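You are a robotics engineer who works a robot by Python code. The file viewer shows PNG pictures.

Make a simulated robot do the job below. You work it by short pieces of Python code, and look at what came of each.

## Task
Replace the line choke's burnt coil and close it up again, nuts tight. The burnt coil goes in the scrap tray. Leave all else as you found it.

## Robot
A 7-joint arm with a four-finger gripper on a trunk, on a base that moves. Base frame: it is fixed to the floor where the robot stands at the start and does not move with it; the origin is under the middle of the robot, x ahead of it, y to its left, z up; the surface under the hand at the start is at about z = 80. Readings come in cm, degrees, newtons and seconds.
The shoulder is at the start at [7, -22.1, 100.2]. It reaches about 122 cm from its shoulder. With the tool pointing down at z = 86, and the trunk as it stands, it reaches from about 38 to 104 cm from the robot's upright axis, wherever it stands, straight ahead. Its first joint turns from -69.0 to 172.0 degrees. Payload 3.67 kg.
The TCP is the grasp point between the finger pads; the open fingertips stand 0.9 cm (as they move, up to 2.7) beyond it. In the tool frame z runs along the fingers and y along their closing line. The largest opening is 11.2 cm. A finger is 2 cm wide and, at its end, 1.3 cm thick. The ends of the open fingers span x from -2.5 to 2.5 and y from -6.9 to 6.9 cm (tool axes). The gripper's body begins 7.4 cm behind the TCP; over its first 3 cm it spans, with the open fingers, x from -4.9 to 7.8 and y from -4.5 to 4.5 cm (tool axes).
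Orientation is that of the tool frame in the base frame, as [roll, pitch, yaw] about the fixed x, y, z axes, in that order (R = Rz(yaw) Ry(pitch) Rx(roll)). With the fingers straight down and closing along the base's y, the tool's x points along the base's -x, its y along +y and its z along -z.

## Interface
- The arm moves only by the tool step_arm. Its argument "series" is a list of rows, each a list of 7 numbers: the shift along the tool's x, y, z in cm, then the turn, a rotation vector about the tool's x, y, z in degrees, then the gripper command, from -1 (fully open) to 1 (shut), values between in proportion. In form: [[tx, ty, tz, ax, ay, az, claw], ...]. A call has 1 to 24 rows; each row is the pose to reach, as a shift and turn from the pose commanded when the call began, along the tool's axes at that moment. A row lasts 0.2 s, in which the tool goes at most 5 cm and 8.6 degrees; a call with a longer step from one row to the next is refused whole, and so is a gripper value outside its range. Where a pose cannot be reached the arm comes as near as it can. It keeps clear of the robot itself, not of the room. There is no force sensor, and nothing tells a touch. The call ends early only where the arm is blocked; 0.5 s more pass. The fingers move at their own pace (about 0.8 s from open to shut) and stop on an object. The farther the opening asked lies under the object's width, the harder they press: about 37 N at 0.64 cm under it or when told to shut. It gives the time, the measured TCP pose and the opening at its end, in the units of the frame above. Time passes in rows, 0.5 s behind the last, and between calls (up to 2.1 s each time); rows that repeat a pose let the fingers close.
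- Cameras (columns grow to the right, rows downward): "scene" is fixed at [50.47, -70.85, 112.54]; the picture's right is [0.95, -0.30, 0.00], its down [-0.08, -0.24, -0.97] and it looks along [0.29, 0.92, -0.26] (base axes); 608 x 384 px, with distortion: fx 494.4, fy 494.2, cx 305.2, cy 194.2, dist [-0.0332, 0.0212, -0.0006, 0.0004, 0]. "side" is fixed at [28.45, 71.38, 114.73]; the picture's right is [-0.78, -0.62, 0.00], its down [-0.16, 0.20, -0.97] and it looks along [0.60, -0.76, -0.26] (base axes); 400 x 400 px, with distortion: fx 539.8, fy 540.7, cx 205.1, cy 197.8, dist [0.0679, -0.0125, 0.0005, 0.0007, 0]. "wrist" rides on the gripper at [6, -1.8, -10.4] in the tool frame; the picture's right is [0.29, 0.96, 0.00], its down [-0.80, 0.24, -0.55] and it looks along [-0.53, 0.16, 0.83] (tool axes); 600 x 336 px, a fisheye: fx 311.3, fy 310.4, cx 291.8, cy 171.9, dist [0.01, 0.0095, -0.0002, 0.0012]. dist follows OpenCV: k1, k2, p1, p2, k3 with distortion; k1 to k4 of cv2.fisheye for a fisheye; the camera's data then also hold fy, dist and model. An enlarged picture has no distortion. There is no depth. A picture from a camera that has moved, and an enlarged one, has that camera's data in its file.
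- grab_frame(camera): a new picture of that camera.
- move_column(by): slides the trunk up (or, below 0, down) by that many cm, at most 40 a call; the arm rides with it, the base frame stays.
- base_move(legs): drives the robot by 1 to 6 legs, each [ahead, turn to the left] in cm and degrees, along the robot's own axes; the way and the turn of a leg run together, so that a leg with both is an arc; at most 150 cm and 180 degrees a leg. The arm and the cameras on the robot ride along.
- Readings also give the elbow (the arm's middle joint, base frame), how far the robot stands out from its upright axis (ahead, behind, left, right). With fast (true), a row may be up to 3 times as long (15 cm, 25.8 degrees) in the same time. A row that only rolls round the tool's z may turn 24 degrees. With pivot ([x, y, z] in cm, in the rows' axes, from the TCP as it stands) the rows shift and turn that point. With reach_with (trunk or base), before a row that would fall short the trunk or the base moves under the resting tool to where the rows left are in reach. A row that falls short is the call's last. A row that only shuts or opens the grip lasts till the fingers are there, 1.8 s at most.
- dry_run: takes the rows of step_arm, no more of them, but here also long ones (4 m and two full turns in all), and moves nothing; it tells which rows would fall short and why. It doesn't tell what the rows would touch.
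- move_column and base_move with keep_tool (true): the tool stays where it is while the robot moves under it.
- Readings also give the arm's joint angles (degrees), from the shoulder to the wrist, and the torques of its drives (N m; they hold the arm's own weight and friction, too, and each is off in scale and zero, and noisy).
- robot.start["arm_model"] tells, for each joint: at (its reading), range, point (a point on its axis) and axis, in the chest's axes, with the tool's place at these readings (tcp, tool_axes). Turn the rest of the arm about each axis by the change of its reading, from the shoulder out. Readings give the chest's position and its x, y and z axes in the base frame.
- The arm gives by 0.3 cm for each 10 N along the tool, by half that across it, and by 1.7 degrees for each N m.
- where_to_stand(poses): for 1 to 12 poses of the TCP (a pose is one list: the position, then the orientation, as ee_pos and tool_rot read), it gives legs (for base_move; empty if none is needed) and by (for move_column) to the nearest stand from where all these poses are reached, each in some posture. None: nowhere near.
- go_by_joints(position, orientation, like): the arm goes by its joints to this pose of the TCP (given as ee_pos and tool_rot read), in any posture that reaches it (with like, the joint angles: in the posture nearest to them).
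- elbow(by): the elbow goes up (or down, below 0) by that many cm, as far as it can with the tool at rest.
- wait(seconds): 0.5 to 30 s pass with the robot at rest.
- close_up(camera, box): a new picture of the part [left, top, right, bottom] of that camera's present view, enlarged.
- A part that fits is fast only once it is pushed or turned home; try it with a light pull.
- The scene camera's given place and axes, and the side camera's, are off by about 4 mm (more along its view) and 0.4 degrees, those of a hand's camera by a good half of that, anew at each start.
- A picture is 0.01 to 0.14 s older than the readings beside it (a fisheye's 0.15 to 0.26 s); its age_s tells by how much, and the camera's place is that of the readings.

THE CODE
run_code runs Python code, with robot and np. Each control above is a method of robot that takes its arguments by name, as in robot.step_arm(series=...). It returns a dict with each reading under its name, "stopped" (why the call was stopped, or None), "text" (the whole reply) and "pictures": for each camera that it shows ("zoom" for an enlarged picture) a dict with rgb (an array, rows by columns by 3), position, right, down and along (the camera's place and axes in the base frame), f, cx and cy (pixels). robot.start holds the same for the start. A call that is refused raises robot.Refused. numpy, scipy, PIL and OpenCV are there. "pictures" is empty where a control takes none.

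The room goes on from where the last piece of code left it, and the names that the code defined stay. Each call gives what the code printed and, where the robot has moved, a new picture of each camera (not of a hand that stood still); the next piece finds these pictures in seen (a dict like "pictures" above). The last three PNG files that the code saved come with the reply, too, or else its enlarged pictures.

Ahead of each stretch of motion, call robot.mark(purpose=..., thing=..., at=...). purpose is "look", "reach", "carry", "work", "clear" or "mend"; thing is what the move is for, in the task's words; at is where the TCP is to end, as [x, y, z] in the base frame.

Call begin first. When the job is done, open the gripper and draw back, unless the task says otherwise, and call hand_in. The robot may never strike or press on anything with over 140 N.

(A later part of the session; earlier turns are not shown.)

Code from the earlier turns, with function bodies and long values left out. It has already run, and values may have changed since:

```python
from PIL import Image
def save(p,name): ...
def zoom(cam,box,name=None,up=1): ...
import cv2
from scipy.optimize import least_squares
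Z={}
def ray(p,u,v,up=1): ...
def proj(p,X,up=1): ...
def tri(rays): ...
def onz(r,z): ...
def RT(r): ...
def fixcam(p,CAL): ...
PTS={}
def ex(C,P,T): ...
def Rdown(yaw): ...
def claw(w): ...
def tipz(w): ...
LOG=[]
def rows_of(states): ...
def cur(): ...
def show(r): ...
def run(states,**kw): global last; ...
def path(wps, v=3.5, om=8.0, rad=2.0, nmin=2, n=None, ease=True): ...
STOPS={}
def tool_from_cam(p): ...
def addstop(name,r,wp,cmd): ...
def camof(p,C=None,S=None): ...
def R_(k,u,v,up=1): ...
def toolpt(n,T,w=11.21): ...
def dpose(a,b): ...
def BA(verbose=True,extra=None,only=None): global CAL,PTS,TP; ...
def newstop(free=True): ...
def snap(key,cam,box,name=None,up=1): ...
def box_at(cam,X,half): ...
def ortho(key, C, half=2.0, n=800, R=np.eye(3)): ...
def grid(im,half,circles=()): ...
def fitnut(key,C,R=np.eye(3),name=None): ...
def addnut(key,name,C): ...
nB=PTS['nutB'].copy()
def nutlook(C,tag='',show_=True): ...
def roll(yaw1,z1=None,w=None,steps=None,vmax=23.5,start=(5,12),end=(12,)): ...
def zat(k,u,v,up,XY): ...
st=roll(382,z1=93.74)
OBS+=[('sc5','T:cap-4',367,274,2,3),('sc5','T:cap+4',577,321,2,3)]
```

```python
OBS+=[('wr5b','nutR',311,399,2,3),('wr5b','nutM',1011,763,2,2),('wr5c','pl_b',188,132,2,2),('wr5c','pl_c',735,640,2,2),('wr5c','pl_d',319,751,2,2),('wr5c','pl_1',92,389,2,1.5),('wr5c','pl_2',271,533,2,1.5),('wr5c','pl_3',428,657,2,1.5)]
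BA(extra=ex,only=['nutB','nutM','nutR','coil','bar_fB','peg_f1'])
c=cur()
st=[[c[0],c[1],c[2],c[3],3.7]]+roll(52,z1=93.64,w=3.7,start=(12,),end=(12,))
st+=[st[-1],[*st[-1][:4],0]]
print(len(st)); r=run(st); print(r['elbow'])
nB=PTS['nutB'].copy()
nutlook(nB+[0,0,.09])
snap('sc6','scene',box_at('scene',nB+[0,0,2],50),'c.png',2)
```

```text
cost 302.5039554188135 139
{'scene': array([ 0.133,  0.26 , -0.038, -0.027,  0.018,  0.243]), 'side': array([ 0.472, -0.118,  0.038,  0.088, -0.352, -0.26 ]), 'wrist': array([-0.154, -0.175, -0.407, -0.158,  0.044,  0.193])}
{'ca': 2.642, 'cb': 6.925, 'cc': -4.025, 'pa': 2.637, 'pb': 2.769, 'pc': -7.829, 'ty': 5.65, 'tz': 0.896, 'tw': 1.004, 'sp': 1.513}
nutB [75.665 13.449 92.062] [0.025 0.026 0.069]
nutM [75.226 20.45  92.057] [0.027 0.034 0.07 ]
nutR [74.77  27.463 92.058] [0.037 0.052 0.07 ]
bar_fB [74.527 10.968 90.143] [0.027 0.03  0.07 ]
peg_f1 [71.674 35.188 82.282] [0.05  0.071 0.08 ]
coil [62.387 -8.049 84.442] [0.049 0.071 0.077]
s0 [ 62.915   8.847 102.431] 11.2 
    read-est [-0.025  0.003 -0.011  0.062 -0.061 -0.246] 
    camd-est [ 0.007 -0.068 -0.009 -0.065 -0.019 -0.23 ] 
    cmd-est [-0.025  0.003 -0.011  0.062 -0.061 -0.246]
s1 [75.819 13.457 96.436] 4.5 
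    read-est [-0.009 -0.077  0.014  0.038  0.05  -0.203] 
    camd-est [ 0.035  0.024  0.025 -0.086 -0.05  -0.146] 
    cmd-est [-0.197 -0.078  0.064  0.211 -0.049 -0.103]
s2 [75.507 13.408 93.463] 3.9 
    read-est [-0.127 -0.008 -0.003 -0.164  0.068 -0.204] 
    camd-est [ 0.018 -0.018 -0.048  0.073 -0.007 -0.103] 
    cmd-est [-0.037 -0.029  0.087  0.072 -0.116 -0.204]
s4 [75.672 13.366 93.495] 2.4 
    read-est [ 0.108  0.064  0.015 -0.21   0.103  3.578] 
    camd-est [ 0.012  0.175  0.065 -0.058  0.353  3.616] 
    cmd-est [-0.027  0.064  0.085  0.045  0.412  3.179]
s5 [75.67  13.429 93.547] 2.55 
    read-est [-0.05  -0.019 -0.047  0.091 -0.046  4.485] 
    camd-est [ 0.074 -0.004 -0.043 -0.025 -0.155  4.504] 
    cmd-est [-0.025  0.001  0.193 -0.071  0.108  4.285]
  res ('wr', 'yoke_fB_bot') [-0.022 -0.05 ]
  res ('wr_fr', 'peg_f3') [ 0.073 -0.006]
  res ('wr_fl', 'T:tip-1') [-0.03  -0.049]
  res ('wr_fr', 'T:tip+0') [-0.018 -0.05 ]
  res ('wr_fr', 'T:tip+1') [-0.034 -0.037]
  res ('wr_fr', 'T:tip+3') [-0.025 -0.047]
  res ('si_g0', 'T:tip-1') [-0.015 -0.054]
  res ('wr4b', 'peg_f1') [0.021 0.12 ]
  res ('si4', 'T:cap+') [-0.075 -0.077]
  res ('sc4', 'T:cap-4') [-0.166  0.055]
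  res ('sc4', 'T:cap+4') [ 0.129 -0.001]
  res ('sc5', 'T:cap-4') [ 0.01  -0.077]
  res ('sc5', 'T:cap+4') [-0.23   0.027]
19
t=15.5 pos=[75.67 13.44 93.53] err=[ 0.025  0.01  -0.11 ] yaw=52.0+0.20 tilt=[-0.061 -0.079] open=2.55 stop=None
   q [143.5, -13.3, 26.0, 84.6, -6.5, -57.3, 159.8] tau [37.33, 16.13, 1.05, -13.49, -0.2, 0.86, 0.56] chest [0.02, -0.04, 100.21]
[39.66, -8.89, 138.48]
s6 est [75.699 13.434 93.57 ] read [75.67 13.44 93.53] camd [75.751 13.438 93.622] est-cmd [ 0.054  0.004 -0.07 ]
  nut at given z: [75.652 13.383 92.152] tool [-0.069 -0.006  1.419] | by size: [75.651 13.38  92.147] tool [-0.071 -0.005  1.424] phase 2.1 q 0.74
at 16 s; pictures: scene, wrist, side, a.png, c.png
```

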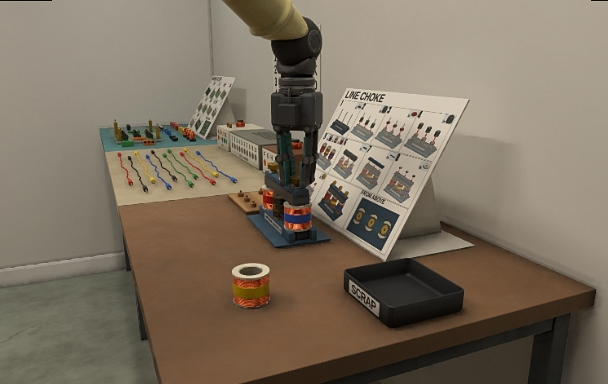

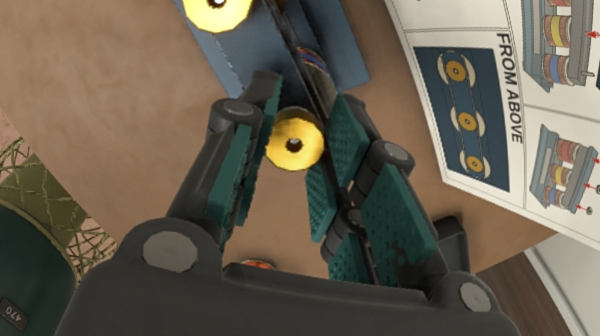

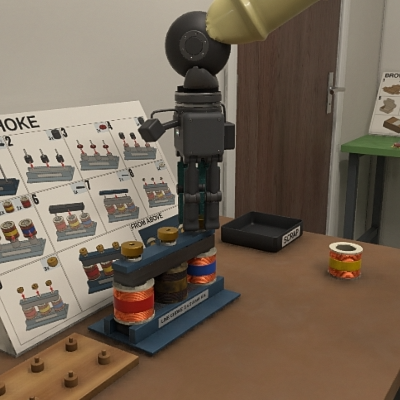

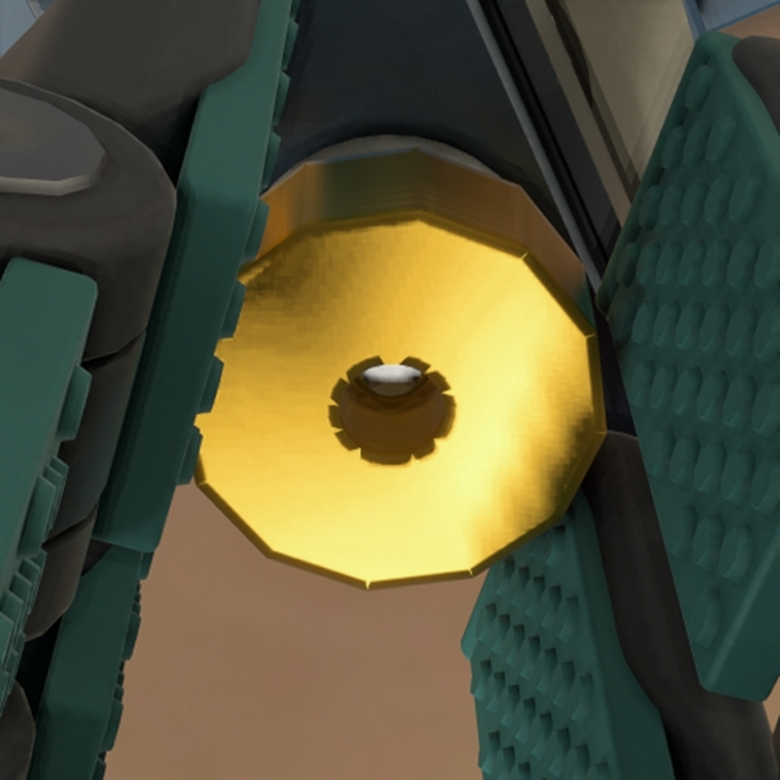

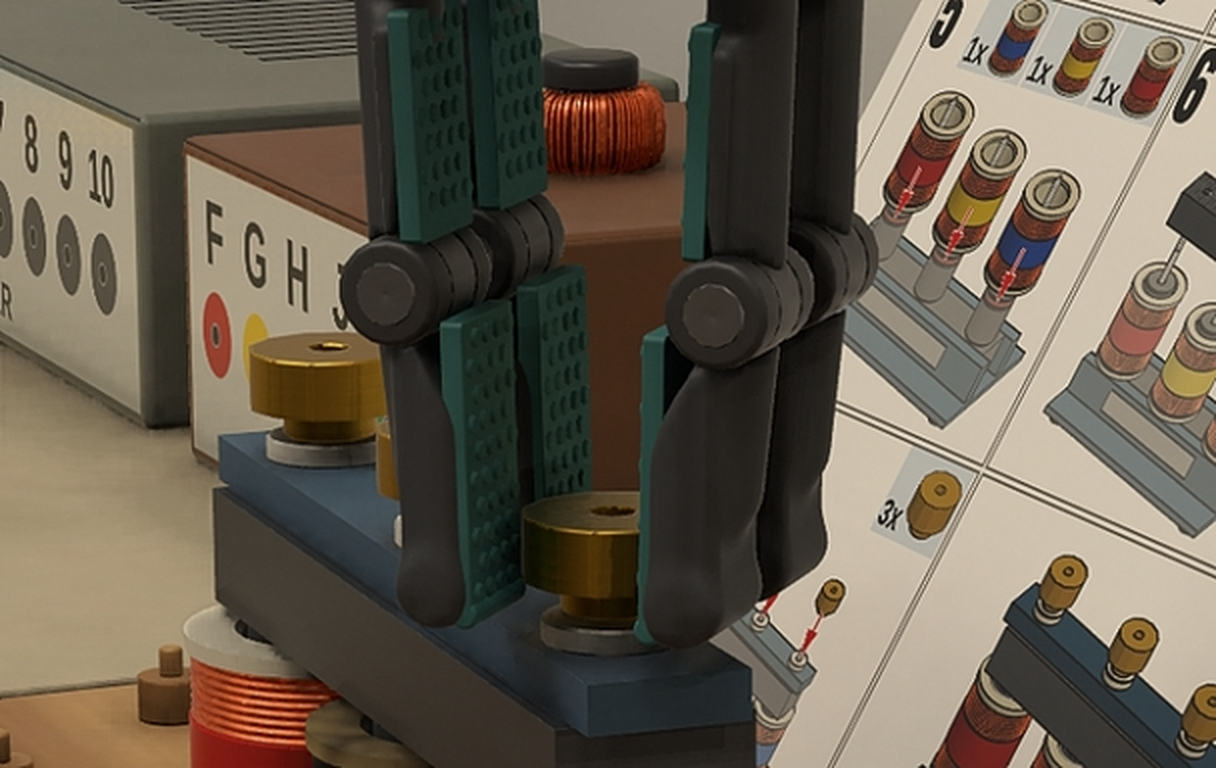

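```python
OBS=[o for o in OBS if Z[o[0]]['stop'] not in ('s4','s5')]
BA(extra=ex,only=['nutB','nutM','nutR','coil','bar_fB','peg_f1'])
nB=PTS['nutB'].copy()
st=roll(402,z1=93.90,start=(10,),end=(12,4))
print(robot.dry_run(series=rows_of(st))['text'])
r=run(st); print(r['elbow'])
s=newstop(False)
snap('sc7','scene',box_at('scene',nB+[0,0,2],50),'b.png',2)
snap('wr7','wrist',box_at('wrist',nB,55),'c.png',1.3)
```

```text
cost 34.04672417430874 118
{'scene': array([-0.132,  0.3  ,  0.038,  0.006,  0.181,  0.272]), 'side': array([ 0.296, -0.132,  0.068,  0.086, -0.199, -0.146]), 'wrist': array([-0.159, -0.189, -0.419, -0.178,  0.075,  0.093])}
{'ca': 2.653, 'cb': 6.934, 'cc': -4.033, 'pa': 2.647, 'pb': 2.785, 'pc': -7.824, 'ty': 5.664, 'tz': 0.895, 'tw': 1.005, 'sp': 1.514}
nutB [75.65  13.429 92.077] [0.031 0.031 0.071]
nutM [75.224 20.436 92.08 ] [0.033 0.04  0.072]
nutR [74.812 27.445 92.08 ] [0.044 0.063 0.072]
bar_fB [74.507 10.949 90.157] [0.032 0.034 0.072]
peg_f1 [71.752 35.167 82.31 ] [0.052 0.081 0.085]
coil [62.325 -8.013 84.445] [0.05  0.073 0.079]
s0 [ 62.899   8.842 102.421] 11.19 
    read-est [-0.009  0.008 -0.001  0.002 -0.022 -0.066] 
    camd-est [ 0.023 -0.063  0.001 -0.124  0.02  -0.05 ] 
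    cmd-est [-0.009  0.008 -0.001  0.002 -0.022 -0.066]
s1 [75.8   13.424 96.441] 4.49 
    read-est [ 0.01  -0.044  0.009  0.068  0.051 -0.027] 
    camd-est [ 0.054  0.057  0.02  -0.056 -0.049  0.029] 
    cmd-est [-0.178 -0.045  0.059  0.241 -0.049  0.073]
s2 [75.486 13.376 93.473] 3.88 
    read-est [-0.106  0.024 -0.013 -0.124  0.051 -0.01 ] 
    camd-est [ 0.039  0.013 -0.059  0.113 -0.024  0.091] 
    cmd-est [-0.016  0.002  0.077  0.112 -0.133 -0.01 ]
  res ('wr', 'yoke_fB_bot') [-0.019 -0.052]
  res ('wr_fl', 'T:tip-1') [-0.03 -0.05]
  res ('si_g0', 'T:tip-1') [-0.021 -0.05 ]
every row is in reach
t=19.3 pos=[75.65 13.43 93.7 ] err=[ 0.005  0.    -0.2  ] yaw=402.0+0.10 tilt=[0.074 0.067] open=2.55 stop=None
   q [109.3, 13.1, 81.1, 84.7, -71.0, -87.5, -152.5] tau [49.19, 3.47, 19.09, -7.41, -1.54, 0.82, 0.54] chest [0.04, -0.08, 100.27]
[55.59, -30.42, 116.7]
s7 est [75.696 13.451 93.689] read [75.65 13.43 93.7 ] camd [75.771 13.492 93.666] est-cmd [ 0.051  0.021 -0.211]
at 19 s; pictures: scene, wrist, side, b.png, c.png
```

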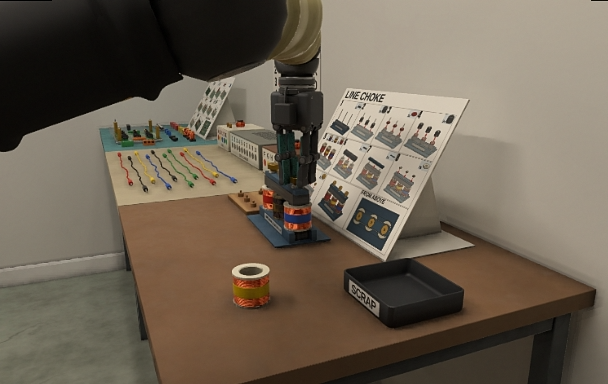

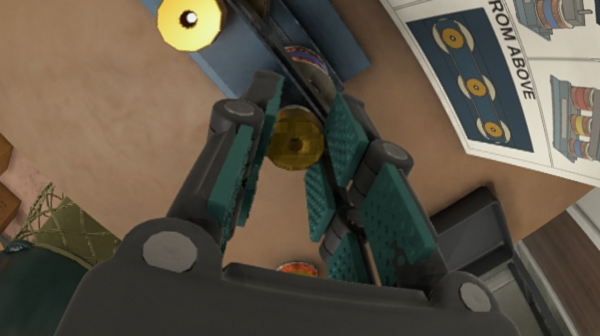

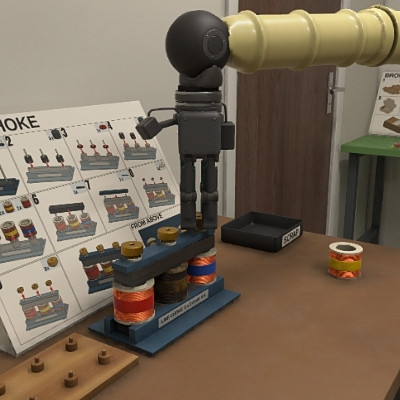

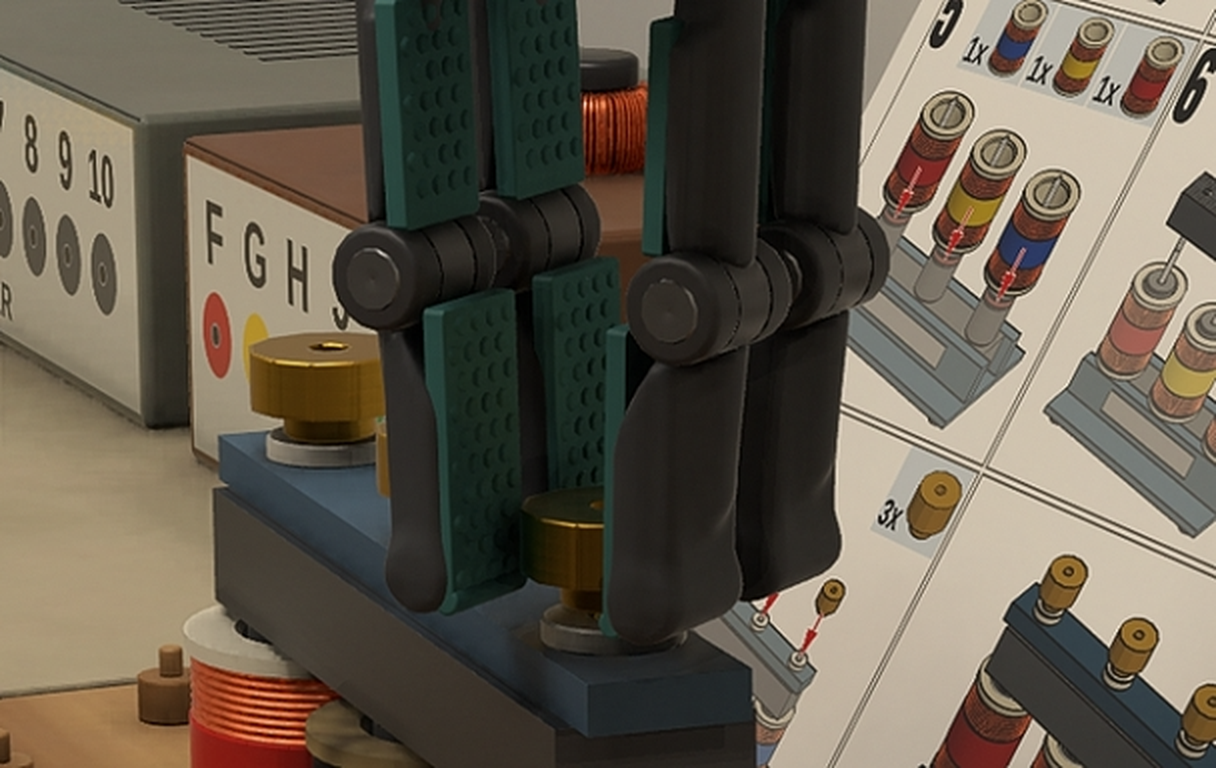

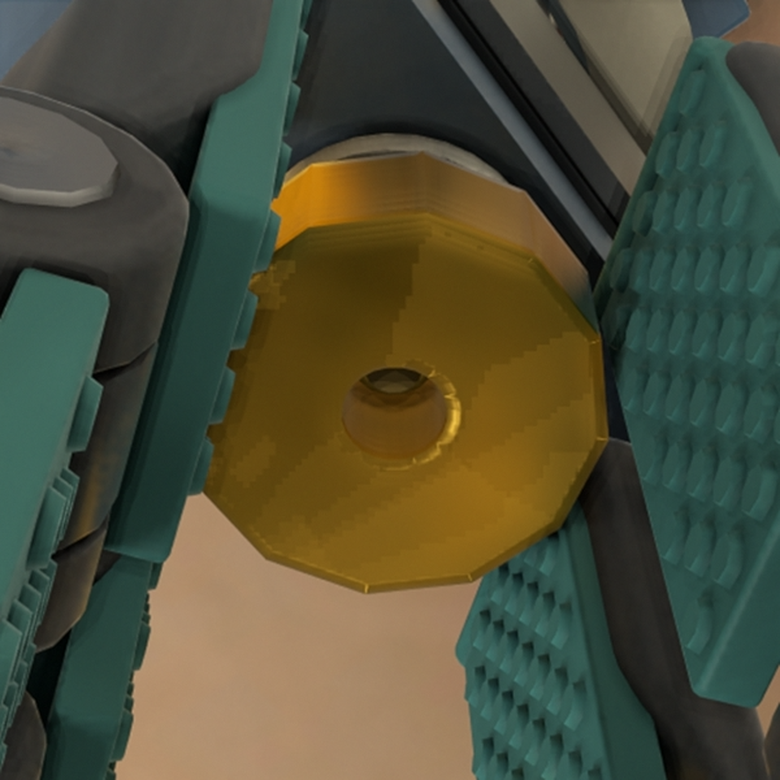

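```python
def rewind(yaw,z,xy=None,w=3.7):
    c=cur(); st=[[c[0],c[1],c[2],c[3],w]]+roll(yaw,z1=z,w=w,start=(12,),end=(12,4))
    if xy is not None:
        for i,s_ in enumerate(st[1:]): s_[0],s_[1]=c[:2]+(np.array(xy)-c[:2])*(i+1)/(len(st)-1)
    st+=[[*st[-1][:4],0]]
    return run(st)
r=rewind(52,93.73)
r=run(roll(402,z1=94.02,start=(10,),end=(12,4)))
s=newstop(False)
snap('sc8','scene',box_at('scene',nB+[0,0,2],50),'b.png',2)
snap('wr8','wrist',box_at('wrist',nB,55),'c.png',1.3)
```

```text
t=24.2 pos=[75.69 13.44 93.71] err=[ 0.045  0.01  -0.02 ] yaw=52.0+0.00 tilt=[0.062 0.079] open=2.55 stop=None
   q [143.0, -12.2, 27.2, 84.5, -8.4, -57.6, 161.3] tau [37.24, 15.17, 0.26, -13.9, -0.61, 0.32, 0.44] chest [0.01, -0.14, 100.21]
t=27.9 pos=[75.78 13.32 93.68] err=[ 0.135 -0.11  -0.34 ] yaw=402.0-0.00 tilt=[0.29  0.126] open=2.55 stop=None
   q [109.1, 13.2, 81.5, 84.7, -71.2, -87.7, -152.2] tau [48.99, 5.27, 18.68, -7.02, -1.46, -0.22, 0.6] chest [0.02, -0.13, 100.26]
s8 est [75.731 13.368 93.708] read [75.78 13.32 93.68] camd [75.649 13.45  93.748] est-cmd [ 0.086 -0.062 -0.312]
at 28 s; pictures: scene, wrist, side, b.png, c.png
```

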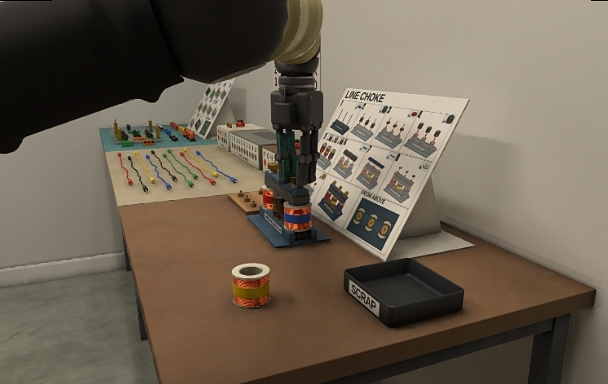

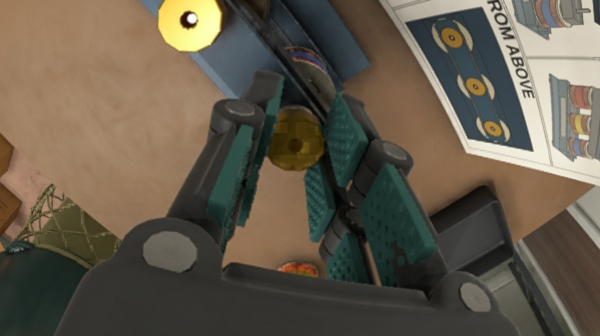

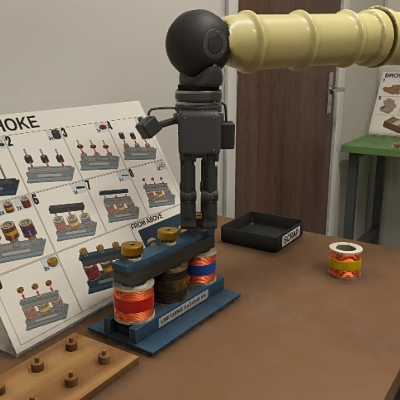

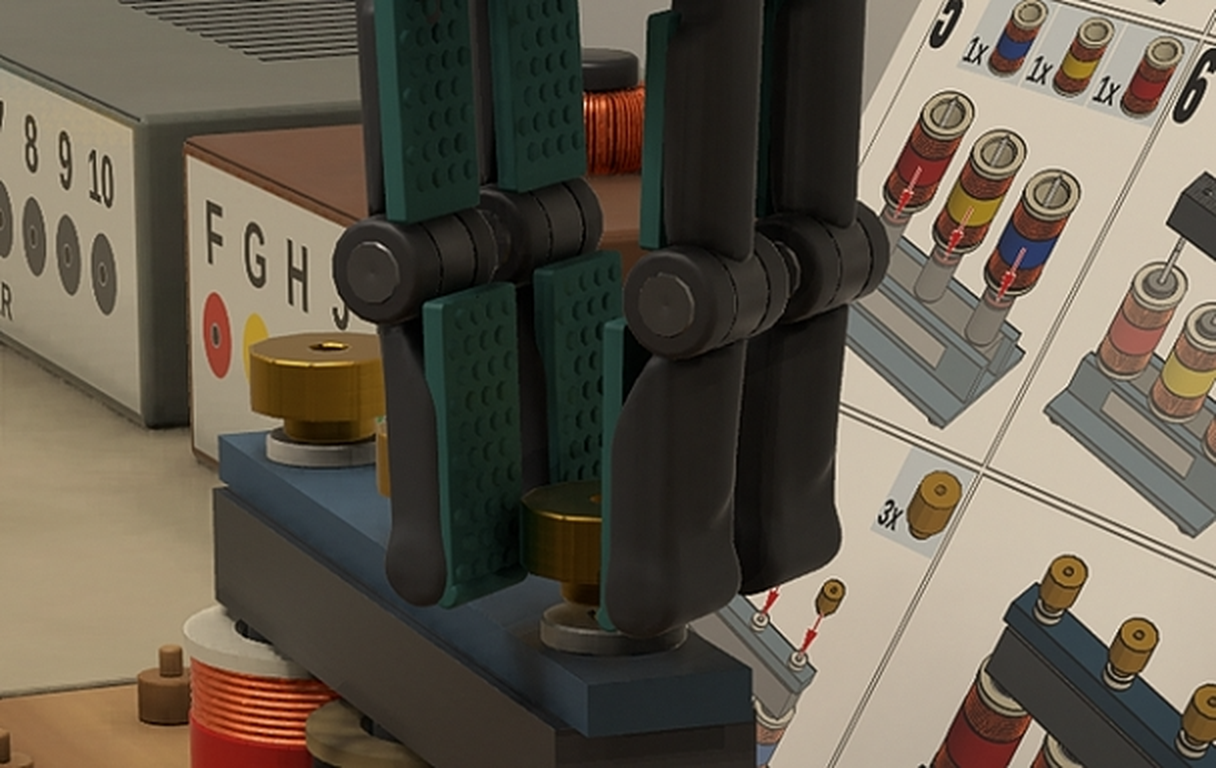

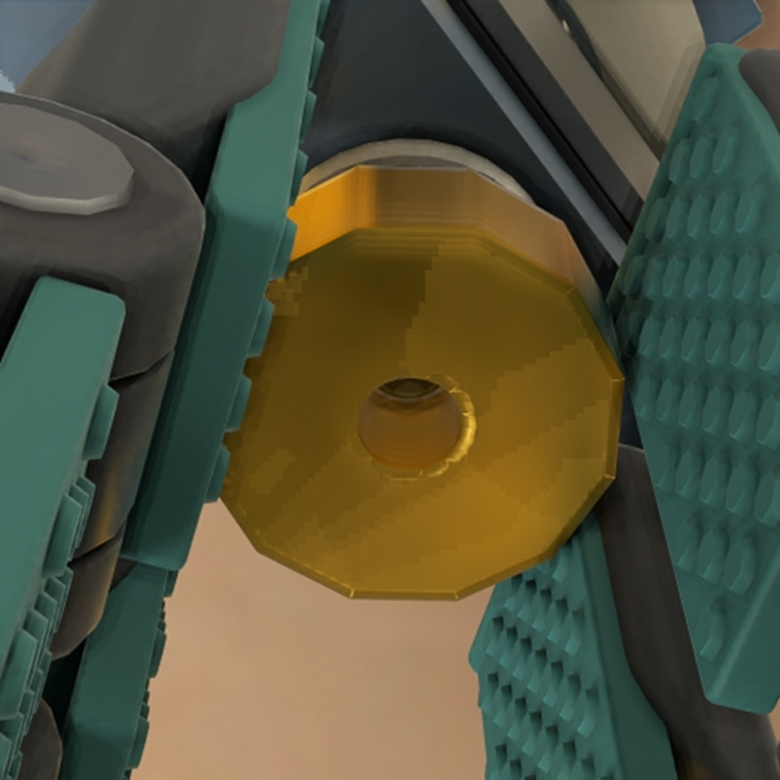

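```python
r=rewind(52,93.83)
r=run(roll(402,z1=94.12,start=(10,),end=(12,4)))
s=newstop(False)
snap('sc9','scene',box_at('scene',nB+[0,0,2],50),'b.png',2)
snap('wr9','wrist',box_at('wrist',nB,55),'c.png',1.3)
```

```text
t=32.6 pos=[75.64 13.44 93.81] err=[-0.005  0.01  -0.02 ] yaw=52.0-0.10 tilt=[-0.096  0.202] open=2.55 stop=None
   q [142.8, -11.5, 28.0, 84.6, -9.5, -57.8, 162.2] tau [37.63, 14.45, 1.9, -12.99, -0.31, 0.52, 0.56] chest [0.02, -0.15, 100.19]
t=36.4 pos=[75.67 13.45 94.02] err=[ 0.025  0.02  -0.1  ] yaw=402.0+0.10 tilt=[-0.134  0.148] open=2.55 stop=None
   q [108.8, 13.2, 82.0, 84.6, -71.5, -88.2, -152.2] tau [48.51, 3.69, 17.9, -4.28, -0.81, 0.47, 0.49] chest [0.04, -0.05, 100.41]
s9 est [75.668 13.446 93.99 ] read [75.67 13.45 94.02] camd [75.688 13.442 93.937] est-cmd [ 0.023  0.016 -0.13 ]
at 36 s; pictures: scene, wrist, side, b.png, c.png
```

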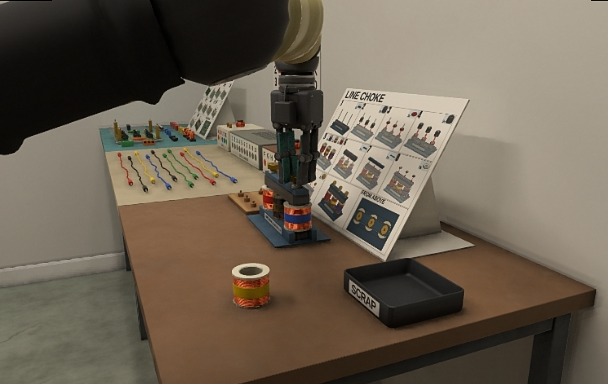

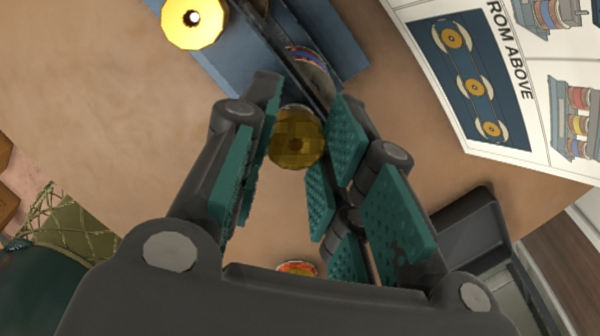

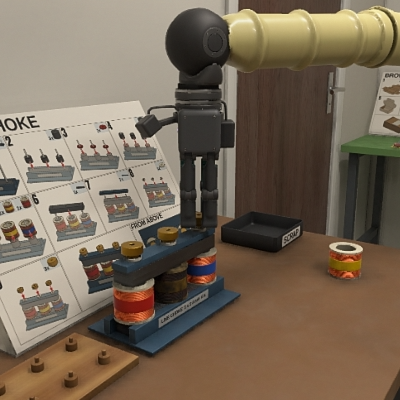

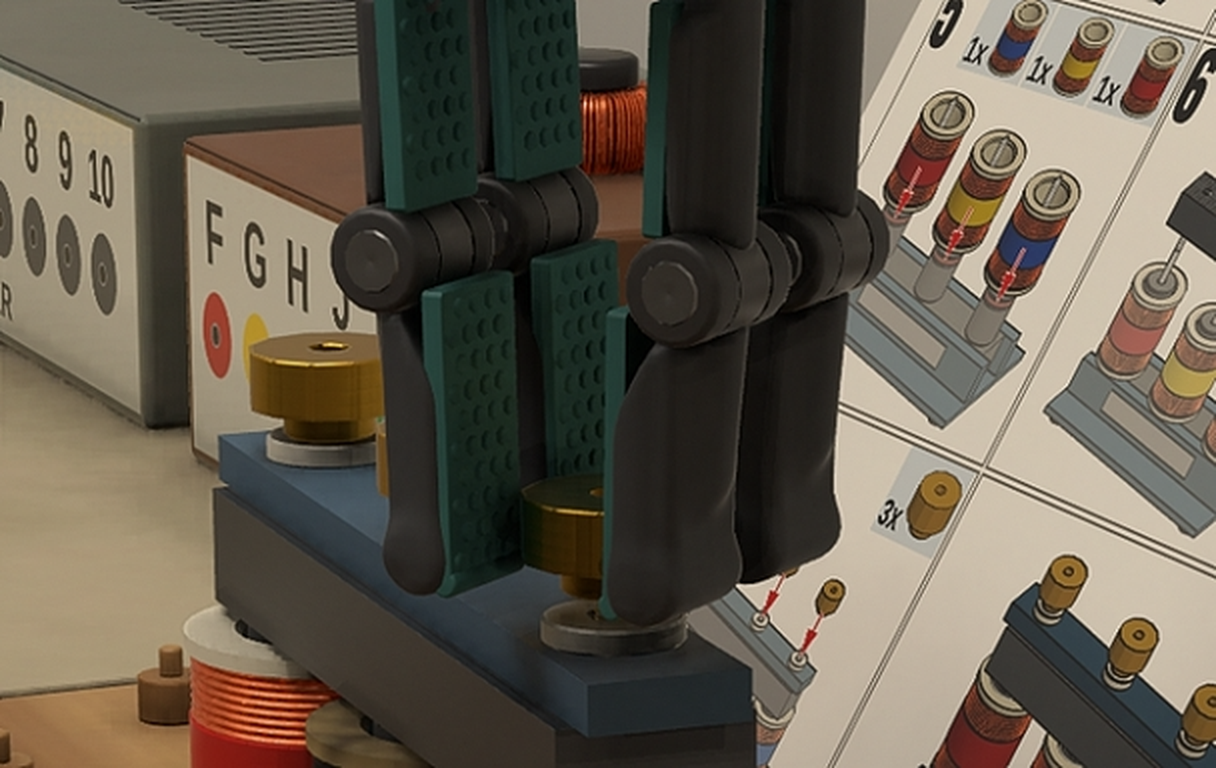

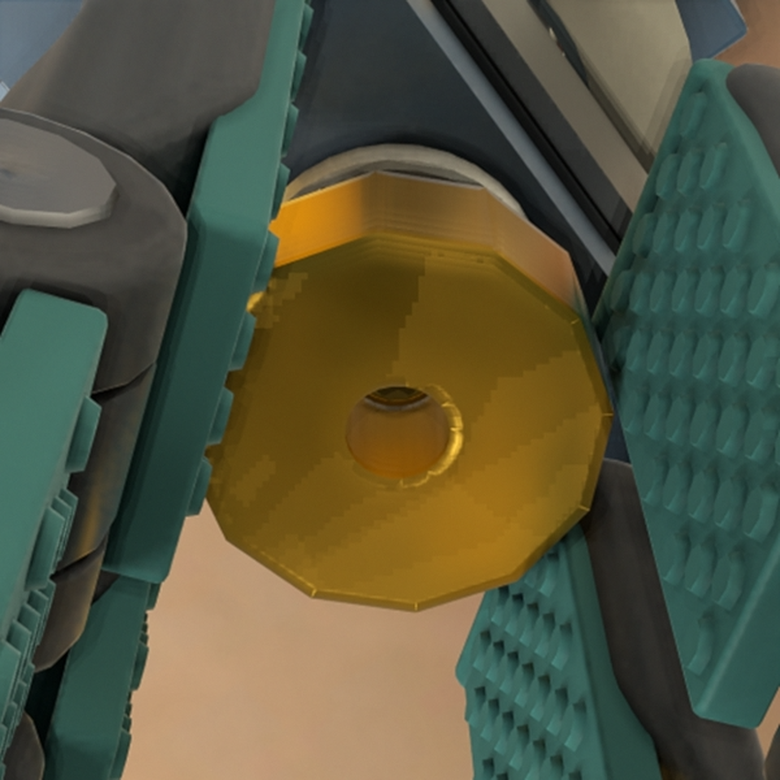

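```python
c=cur(); r=run([[c[0],c[1],94.25,c[3],0],[c[0],c[1],94.35,c[3],0]])
s=newstop(False)
snap('sc10','scene',box_at('scene',nB+[0,0,2],50),'b.png',2)
```

```text
t=37.0 pos=[75.67 13.45 94.02] err=[ 0.025  0.02  -0.33 ] yaw=402.0+0.00 tilt=[-0.134  0.149] open=2.55 stop=None
   q [108.9, 13.2, 81.9, 84.6, -71.4, -88.2, -152.2] tau [53.06, 3.63, 19.76, -6.1, -1.01, 0.43, 0.7] chest [0.07, -0.04, 100.39]
s10 est [75.668 13.451 93.991] read [75.67 13.45 94.02] camd [75.69  13.45  93.941] est-cmd [ 0.023  0.021 -0.359]
at 37 s; pictures: scene, wrist, side, b.png
```

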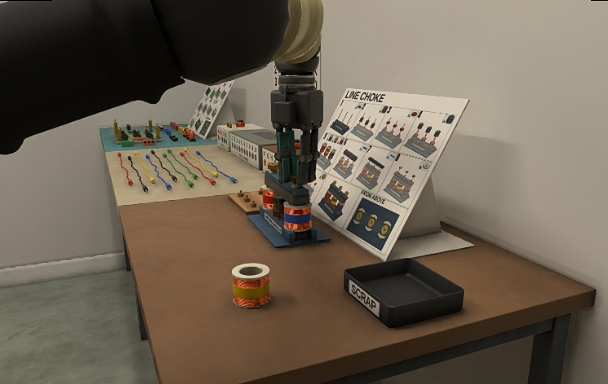

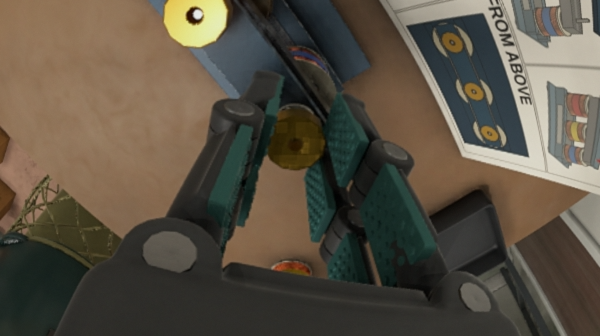

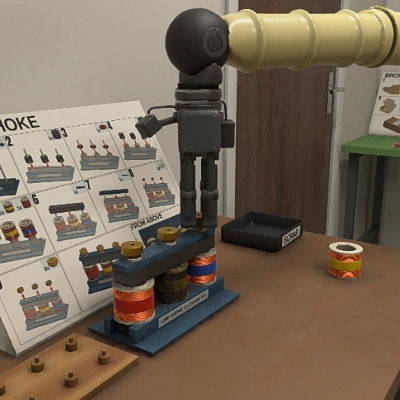

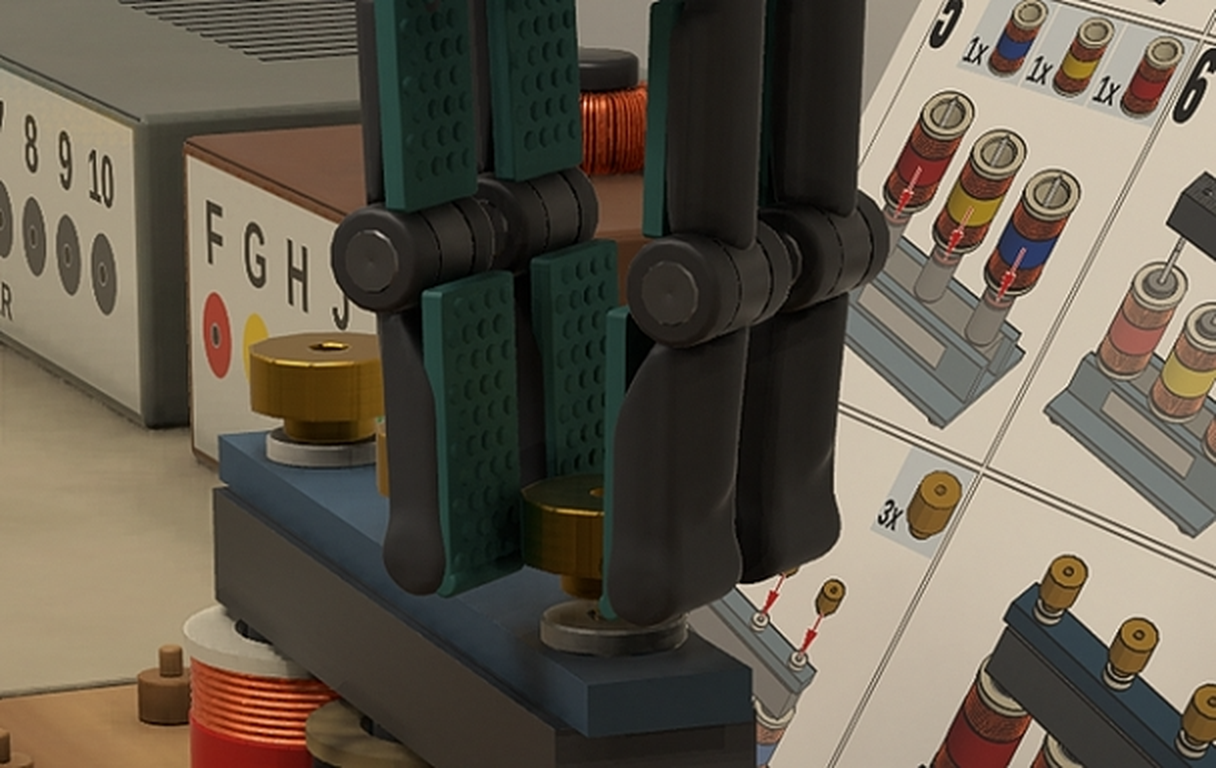

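```python
r=rewind(52,93.92)
r=run(roll(402,z1=94.36,start=(10,),end=(12,4)))
s=newstop(False)
snap('sc11','scene',box_at('scene',nB+[0,0,2],50),'b.png',2)
```

```text
t=41.7 pos=[75.59 13.43 93.88] err=[-0.055  0.    -0.04 ] yaw=52.0+0.00 tilt=[-0.  0.] open=2.52 stop=None
   q [142.4, -11.0, 28.7, 84.5, -10.8, -58.1, 163.0] tau [37.56, 14.56, 1.46, -14.08, -0.5, 0.74, 0.66] chest [0.12, 0.08, 100.24]
t=45.6 pos=[75.69 13.31 94.38] err=[ 0.045 -0.12   0.02 ] yaw=402.0+0.10 tilt=[-0.208  0.081] open=2.52 stop=None
   q [108.7, 13.1, 82.6, 84.2, -71.4, -89.0, -152.4] tau [45.62, 1.79, 16.84, -3.22, -0.32, 0.25, 0.61] chest [0.01, 0.03, 100.03]
s11 est [75.673 13.358 94.313] read [75.69 13.31 94.38] camd [75.648 13.434 94.21 ] est-cmd [ 0.028 -0.072 -0.047]
at 46 s; pictures: scene, wrist, side, b.png
```

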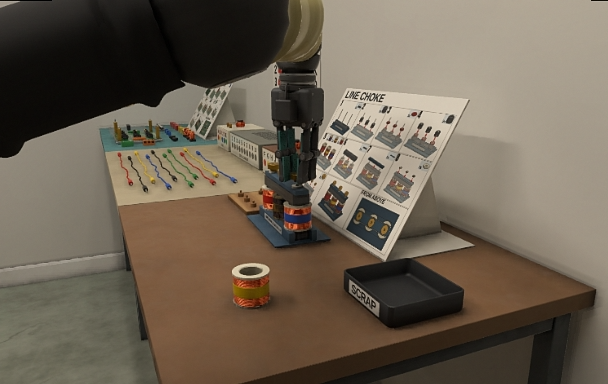

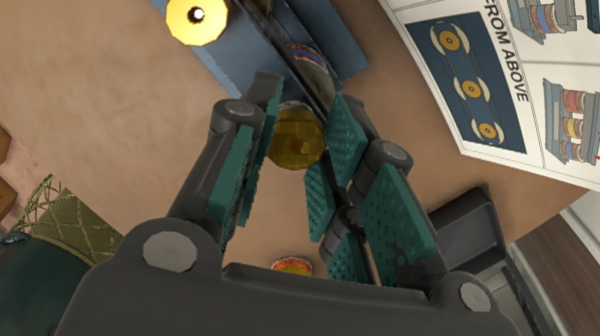

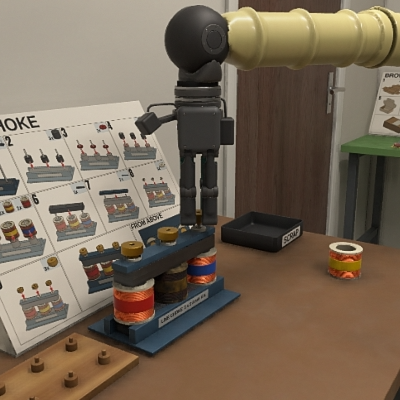

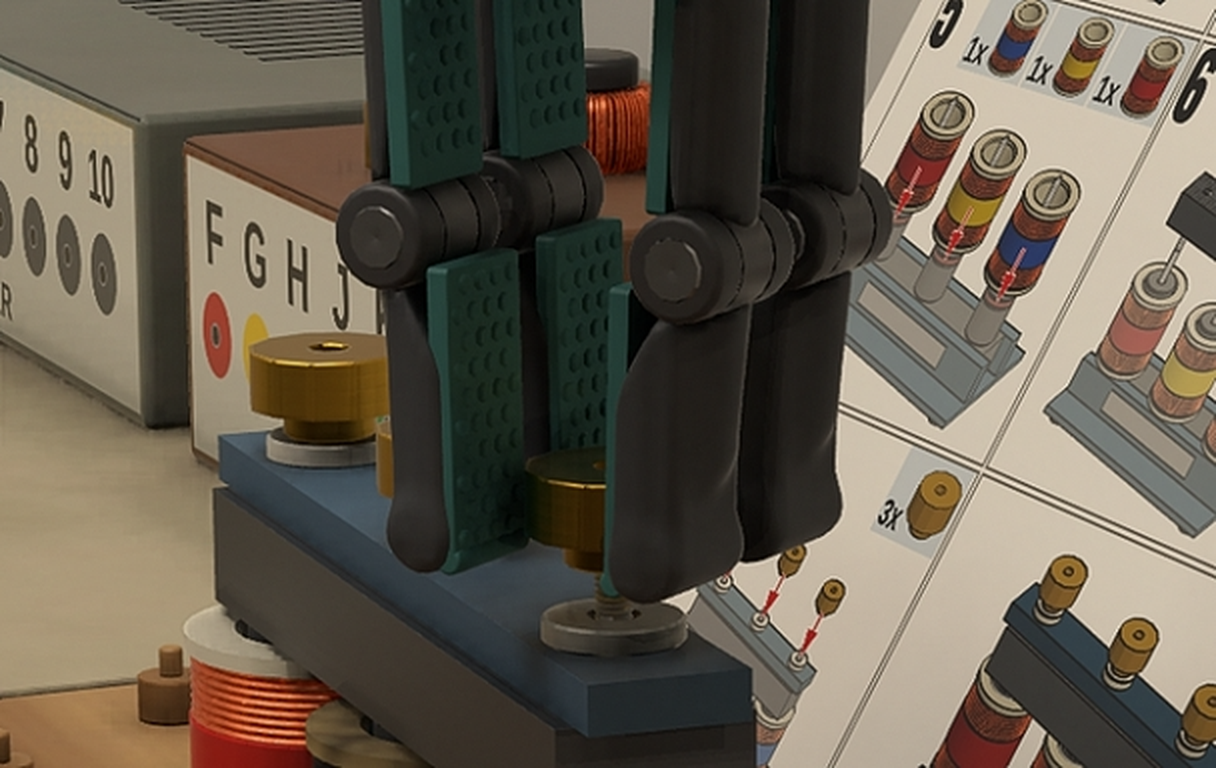

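```python
def toolz_from_caps(k,obs_,up,w=None):
    # shift of the tool (camera right, and z) that fits the hinge caps in one fixed-camera picture
    q=camof(Z[k]); R,t=STOPS[Z[k]['stop']]['est']; w=w or STOPS[Z[k]['stop']]['w']
    def f(x): return np.concatenate([proj(q,R@toolpt(n,TP,w)+t+x[0]*q['right']+[0,0,x[1]],up)[0]-[u,v] for n,u,v in obs_])
    s=least_squares(f,[0,0]); return t+s.x[0]*q['right']+[0,0,s.x[1]],s.fun
print(toolz_from_caps('sc11',[('T:cap-4',374,237),('T:cap+4',671,268)],2))
print(toolz_from_caps('sc9',[('T:cap-4',370,261),('T:cap+4',667,291)],2))
print(toolz_from_caps('sc3',[('T:cap-4',381,301),('T:cap+4',709,325)],2))
def overlay(k,up,curves,name):
    q=camof(Z[k]); im=np.array(Image.fromarray(q['rgb']).resize((int(q['rgb'].shape[1]*up),int(q['rgb'].shape[0]*up)),Image.LANCZOS))
    for c in curves:
        cv2.polylines(im,[np.int32(proj(q,c,up)*16)],False,(0,255,0),1,cv2.LINE_AA,4)
    Image.fromarray(im).save(name); return im
def circ(C,r,n=48):
    a=np.linspace(0,2*np.pi,n+1); return np.array(C)+r*np.c_[np.cos(a),np.sin(a),0*a]
snap('sc11b','scene',box_at('scene',nB+[0,0,-.5],25),None)
im=overlay('sc11b',2,[circ([75.68,13.41,92.89],1.38),circ([75.68,13.41,91.89],1.38),circ([75.68,13.41,91.37],.8),circ([*nB[:2],90.55],1.1),circ([*nB[:2],90.15],1.1),circ([*nB[:2],90.55],.3)],'a.png')
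Image.fromarray(Z['sc11b']['rgb']).resize((1216,768),Image.LANCZOS).save('b.png')
im=overlay('sc_coil',2,[circ(PTS['coil'],2.5),circ(PTS['coil'],1.65),circ(PTS['coil']-[0,0,4.5],2.5)],'c.png')
```

```text
(array([75.691, 13.353, 94.318]), array([-3.778, -0.952,  3.67 ,  0.974]))
(array([75.661, 13.448, 93.969]), array([-4.289, -1.548,  4.166,  1.561]))
(array([75.628, 13.438, 93.445]), array([-2.022,  0.643,  1.982, -0.602]))
at 46 s; pictures: a.png, b.png, c.png
```

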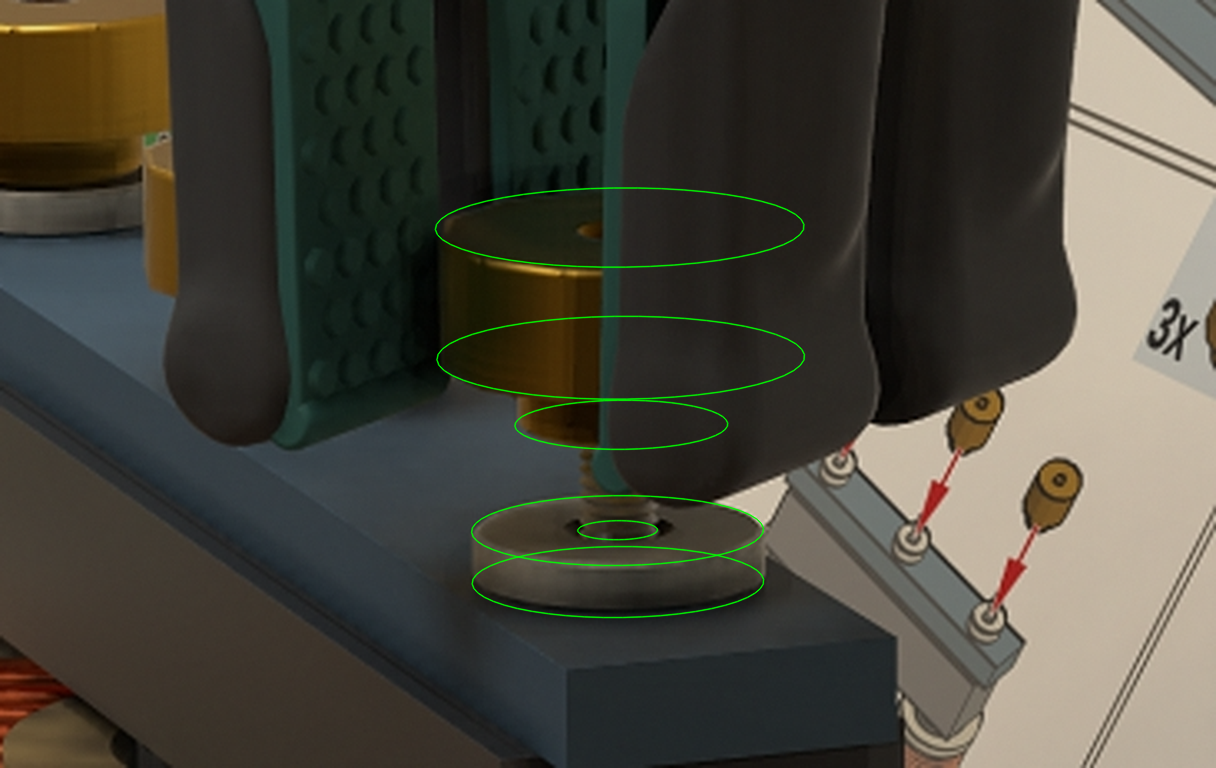

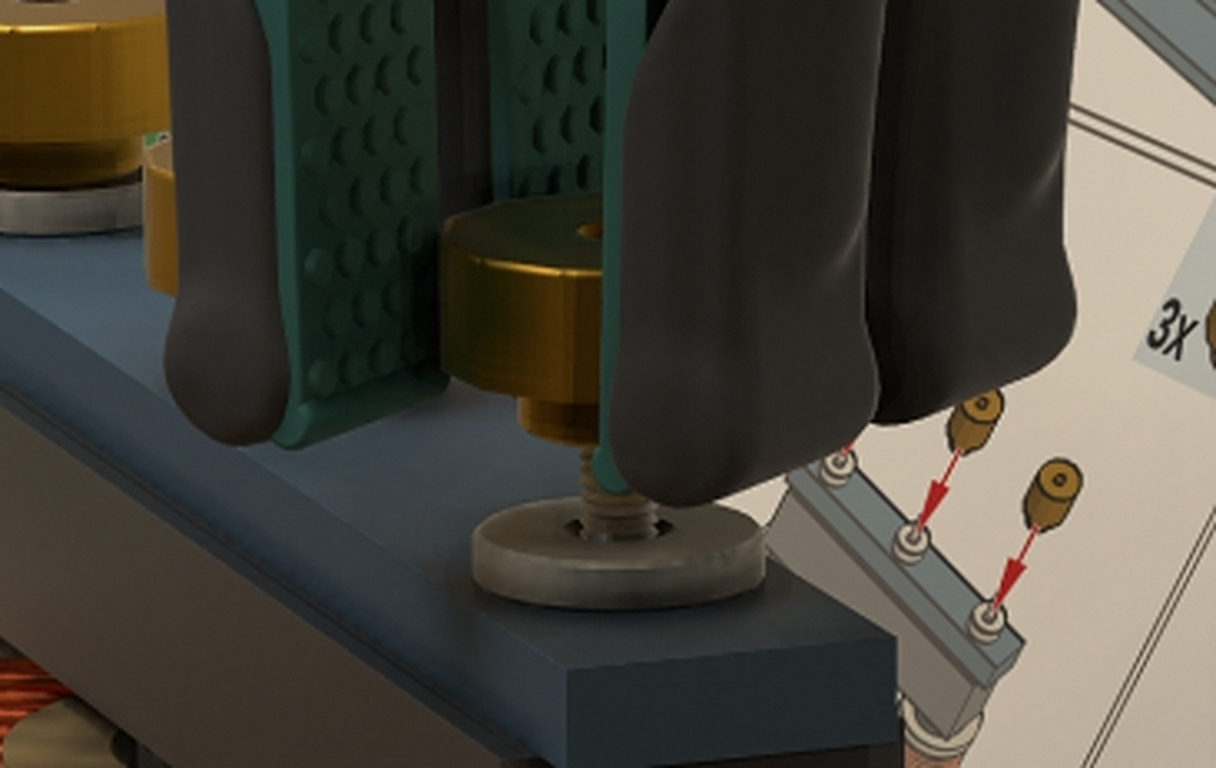

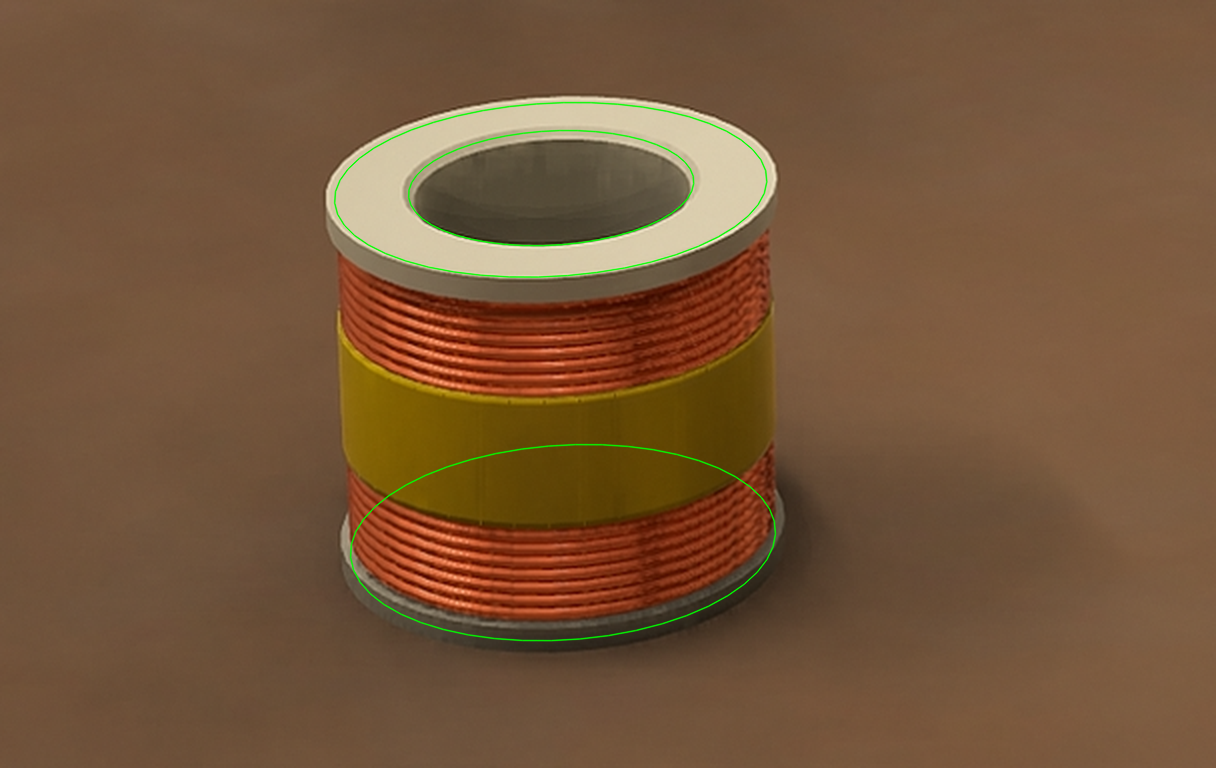

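```python
PARK={'B':np.array([64.8,12.8]),'M':np.array([64.4,19.8]),'R':np.array([64.0,26.8])}
def park(k,d):
    c=cur(); p=PARK[k]; z=79.9+d
    robot.mark(purpose='carry',thing='nut',at=[float(p[0]),float(p[1]),float(z)])
    st=list(path([[c[0],c[1],c[2]+2.2,c[3]-8,0],[p[0]+.6,p[1],c[2]+1.2,c[3]-55,0],[p[0],p[1],z+1.2,c[3]-108,0],[p[0],p[1],z,c[3]-112,0]],v=2.2,om=8,rad=4))
    st.append(st[-1]); print(len(st)); return run(st)
r=park('B',2.93)
s=newstop()
snap('sc12','scene',box_at('scene',[*PARK['B'],81],40),'a.png',2)
snap('si12','side',box_at('side',[*PARK['B'],81],35),'b.png',2.5)
```

```text
18
t=49.2 pos=[64.72 12.85 82.81] err=[-0.08  0.05 -0.02] yaw=290.0+0.00 tilt=[-0.222  0.026] open=2.52 stop=None
   q [115.7, 13.7, 66.1, 103.4, -68.0, -68.8, -29.8] tau [41.99, 4.01, 15.26, -4.63, -0.4, 0.34, 0.37] chest [0.1, 0.06, 100.26]
s12 est [64.842 12.809 82.826] read [64.72 12.85 82.81] camd [65.036 12.74  82.841] est-cmd [ 0.042  0.009 -0.004]
at 49 s; pictures: scene, wrist, side, a.png, b.png
```

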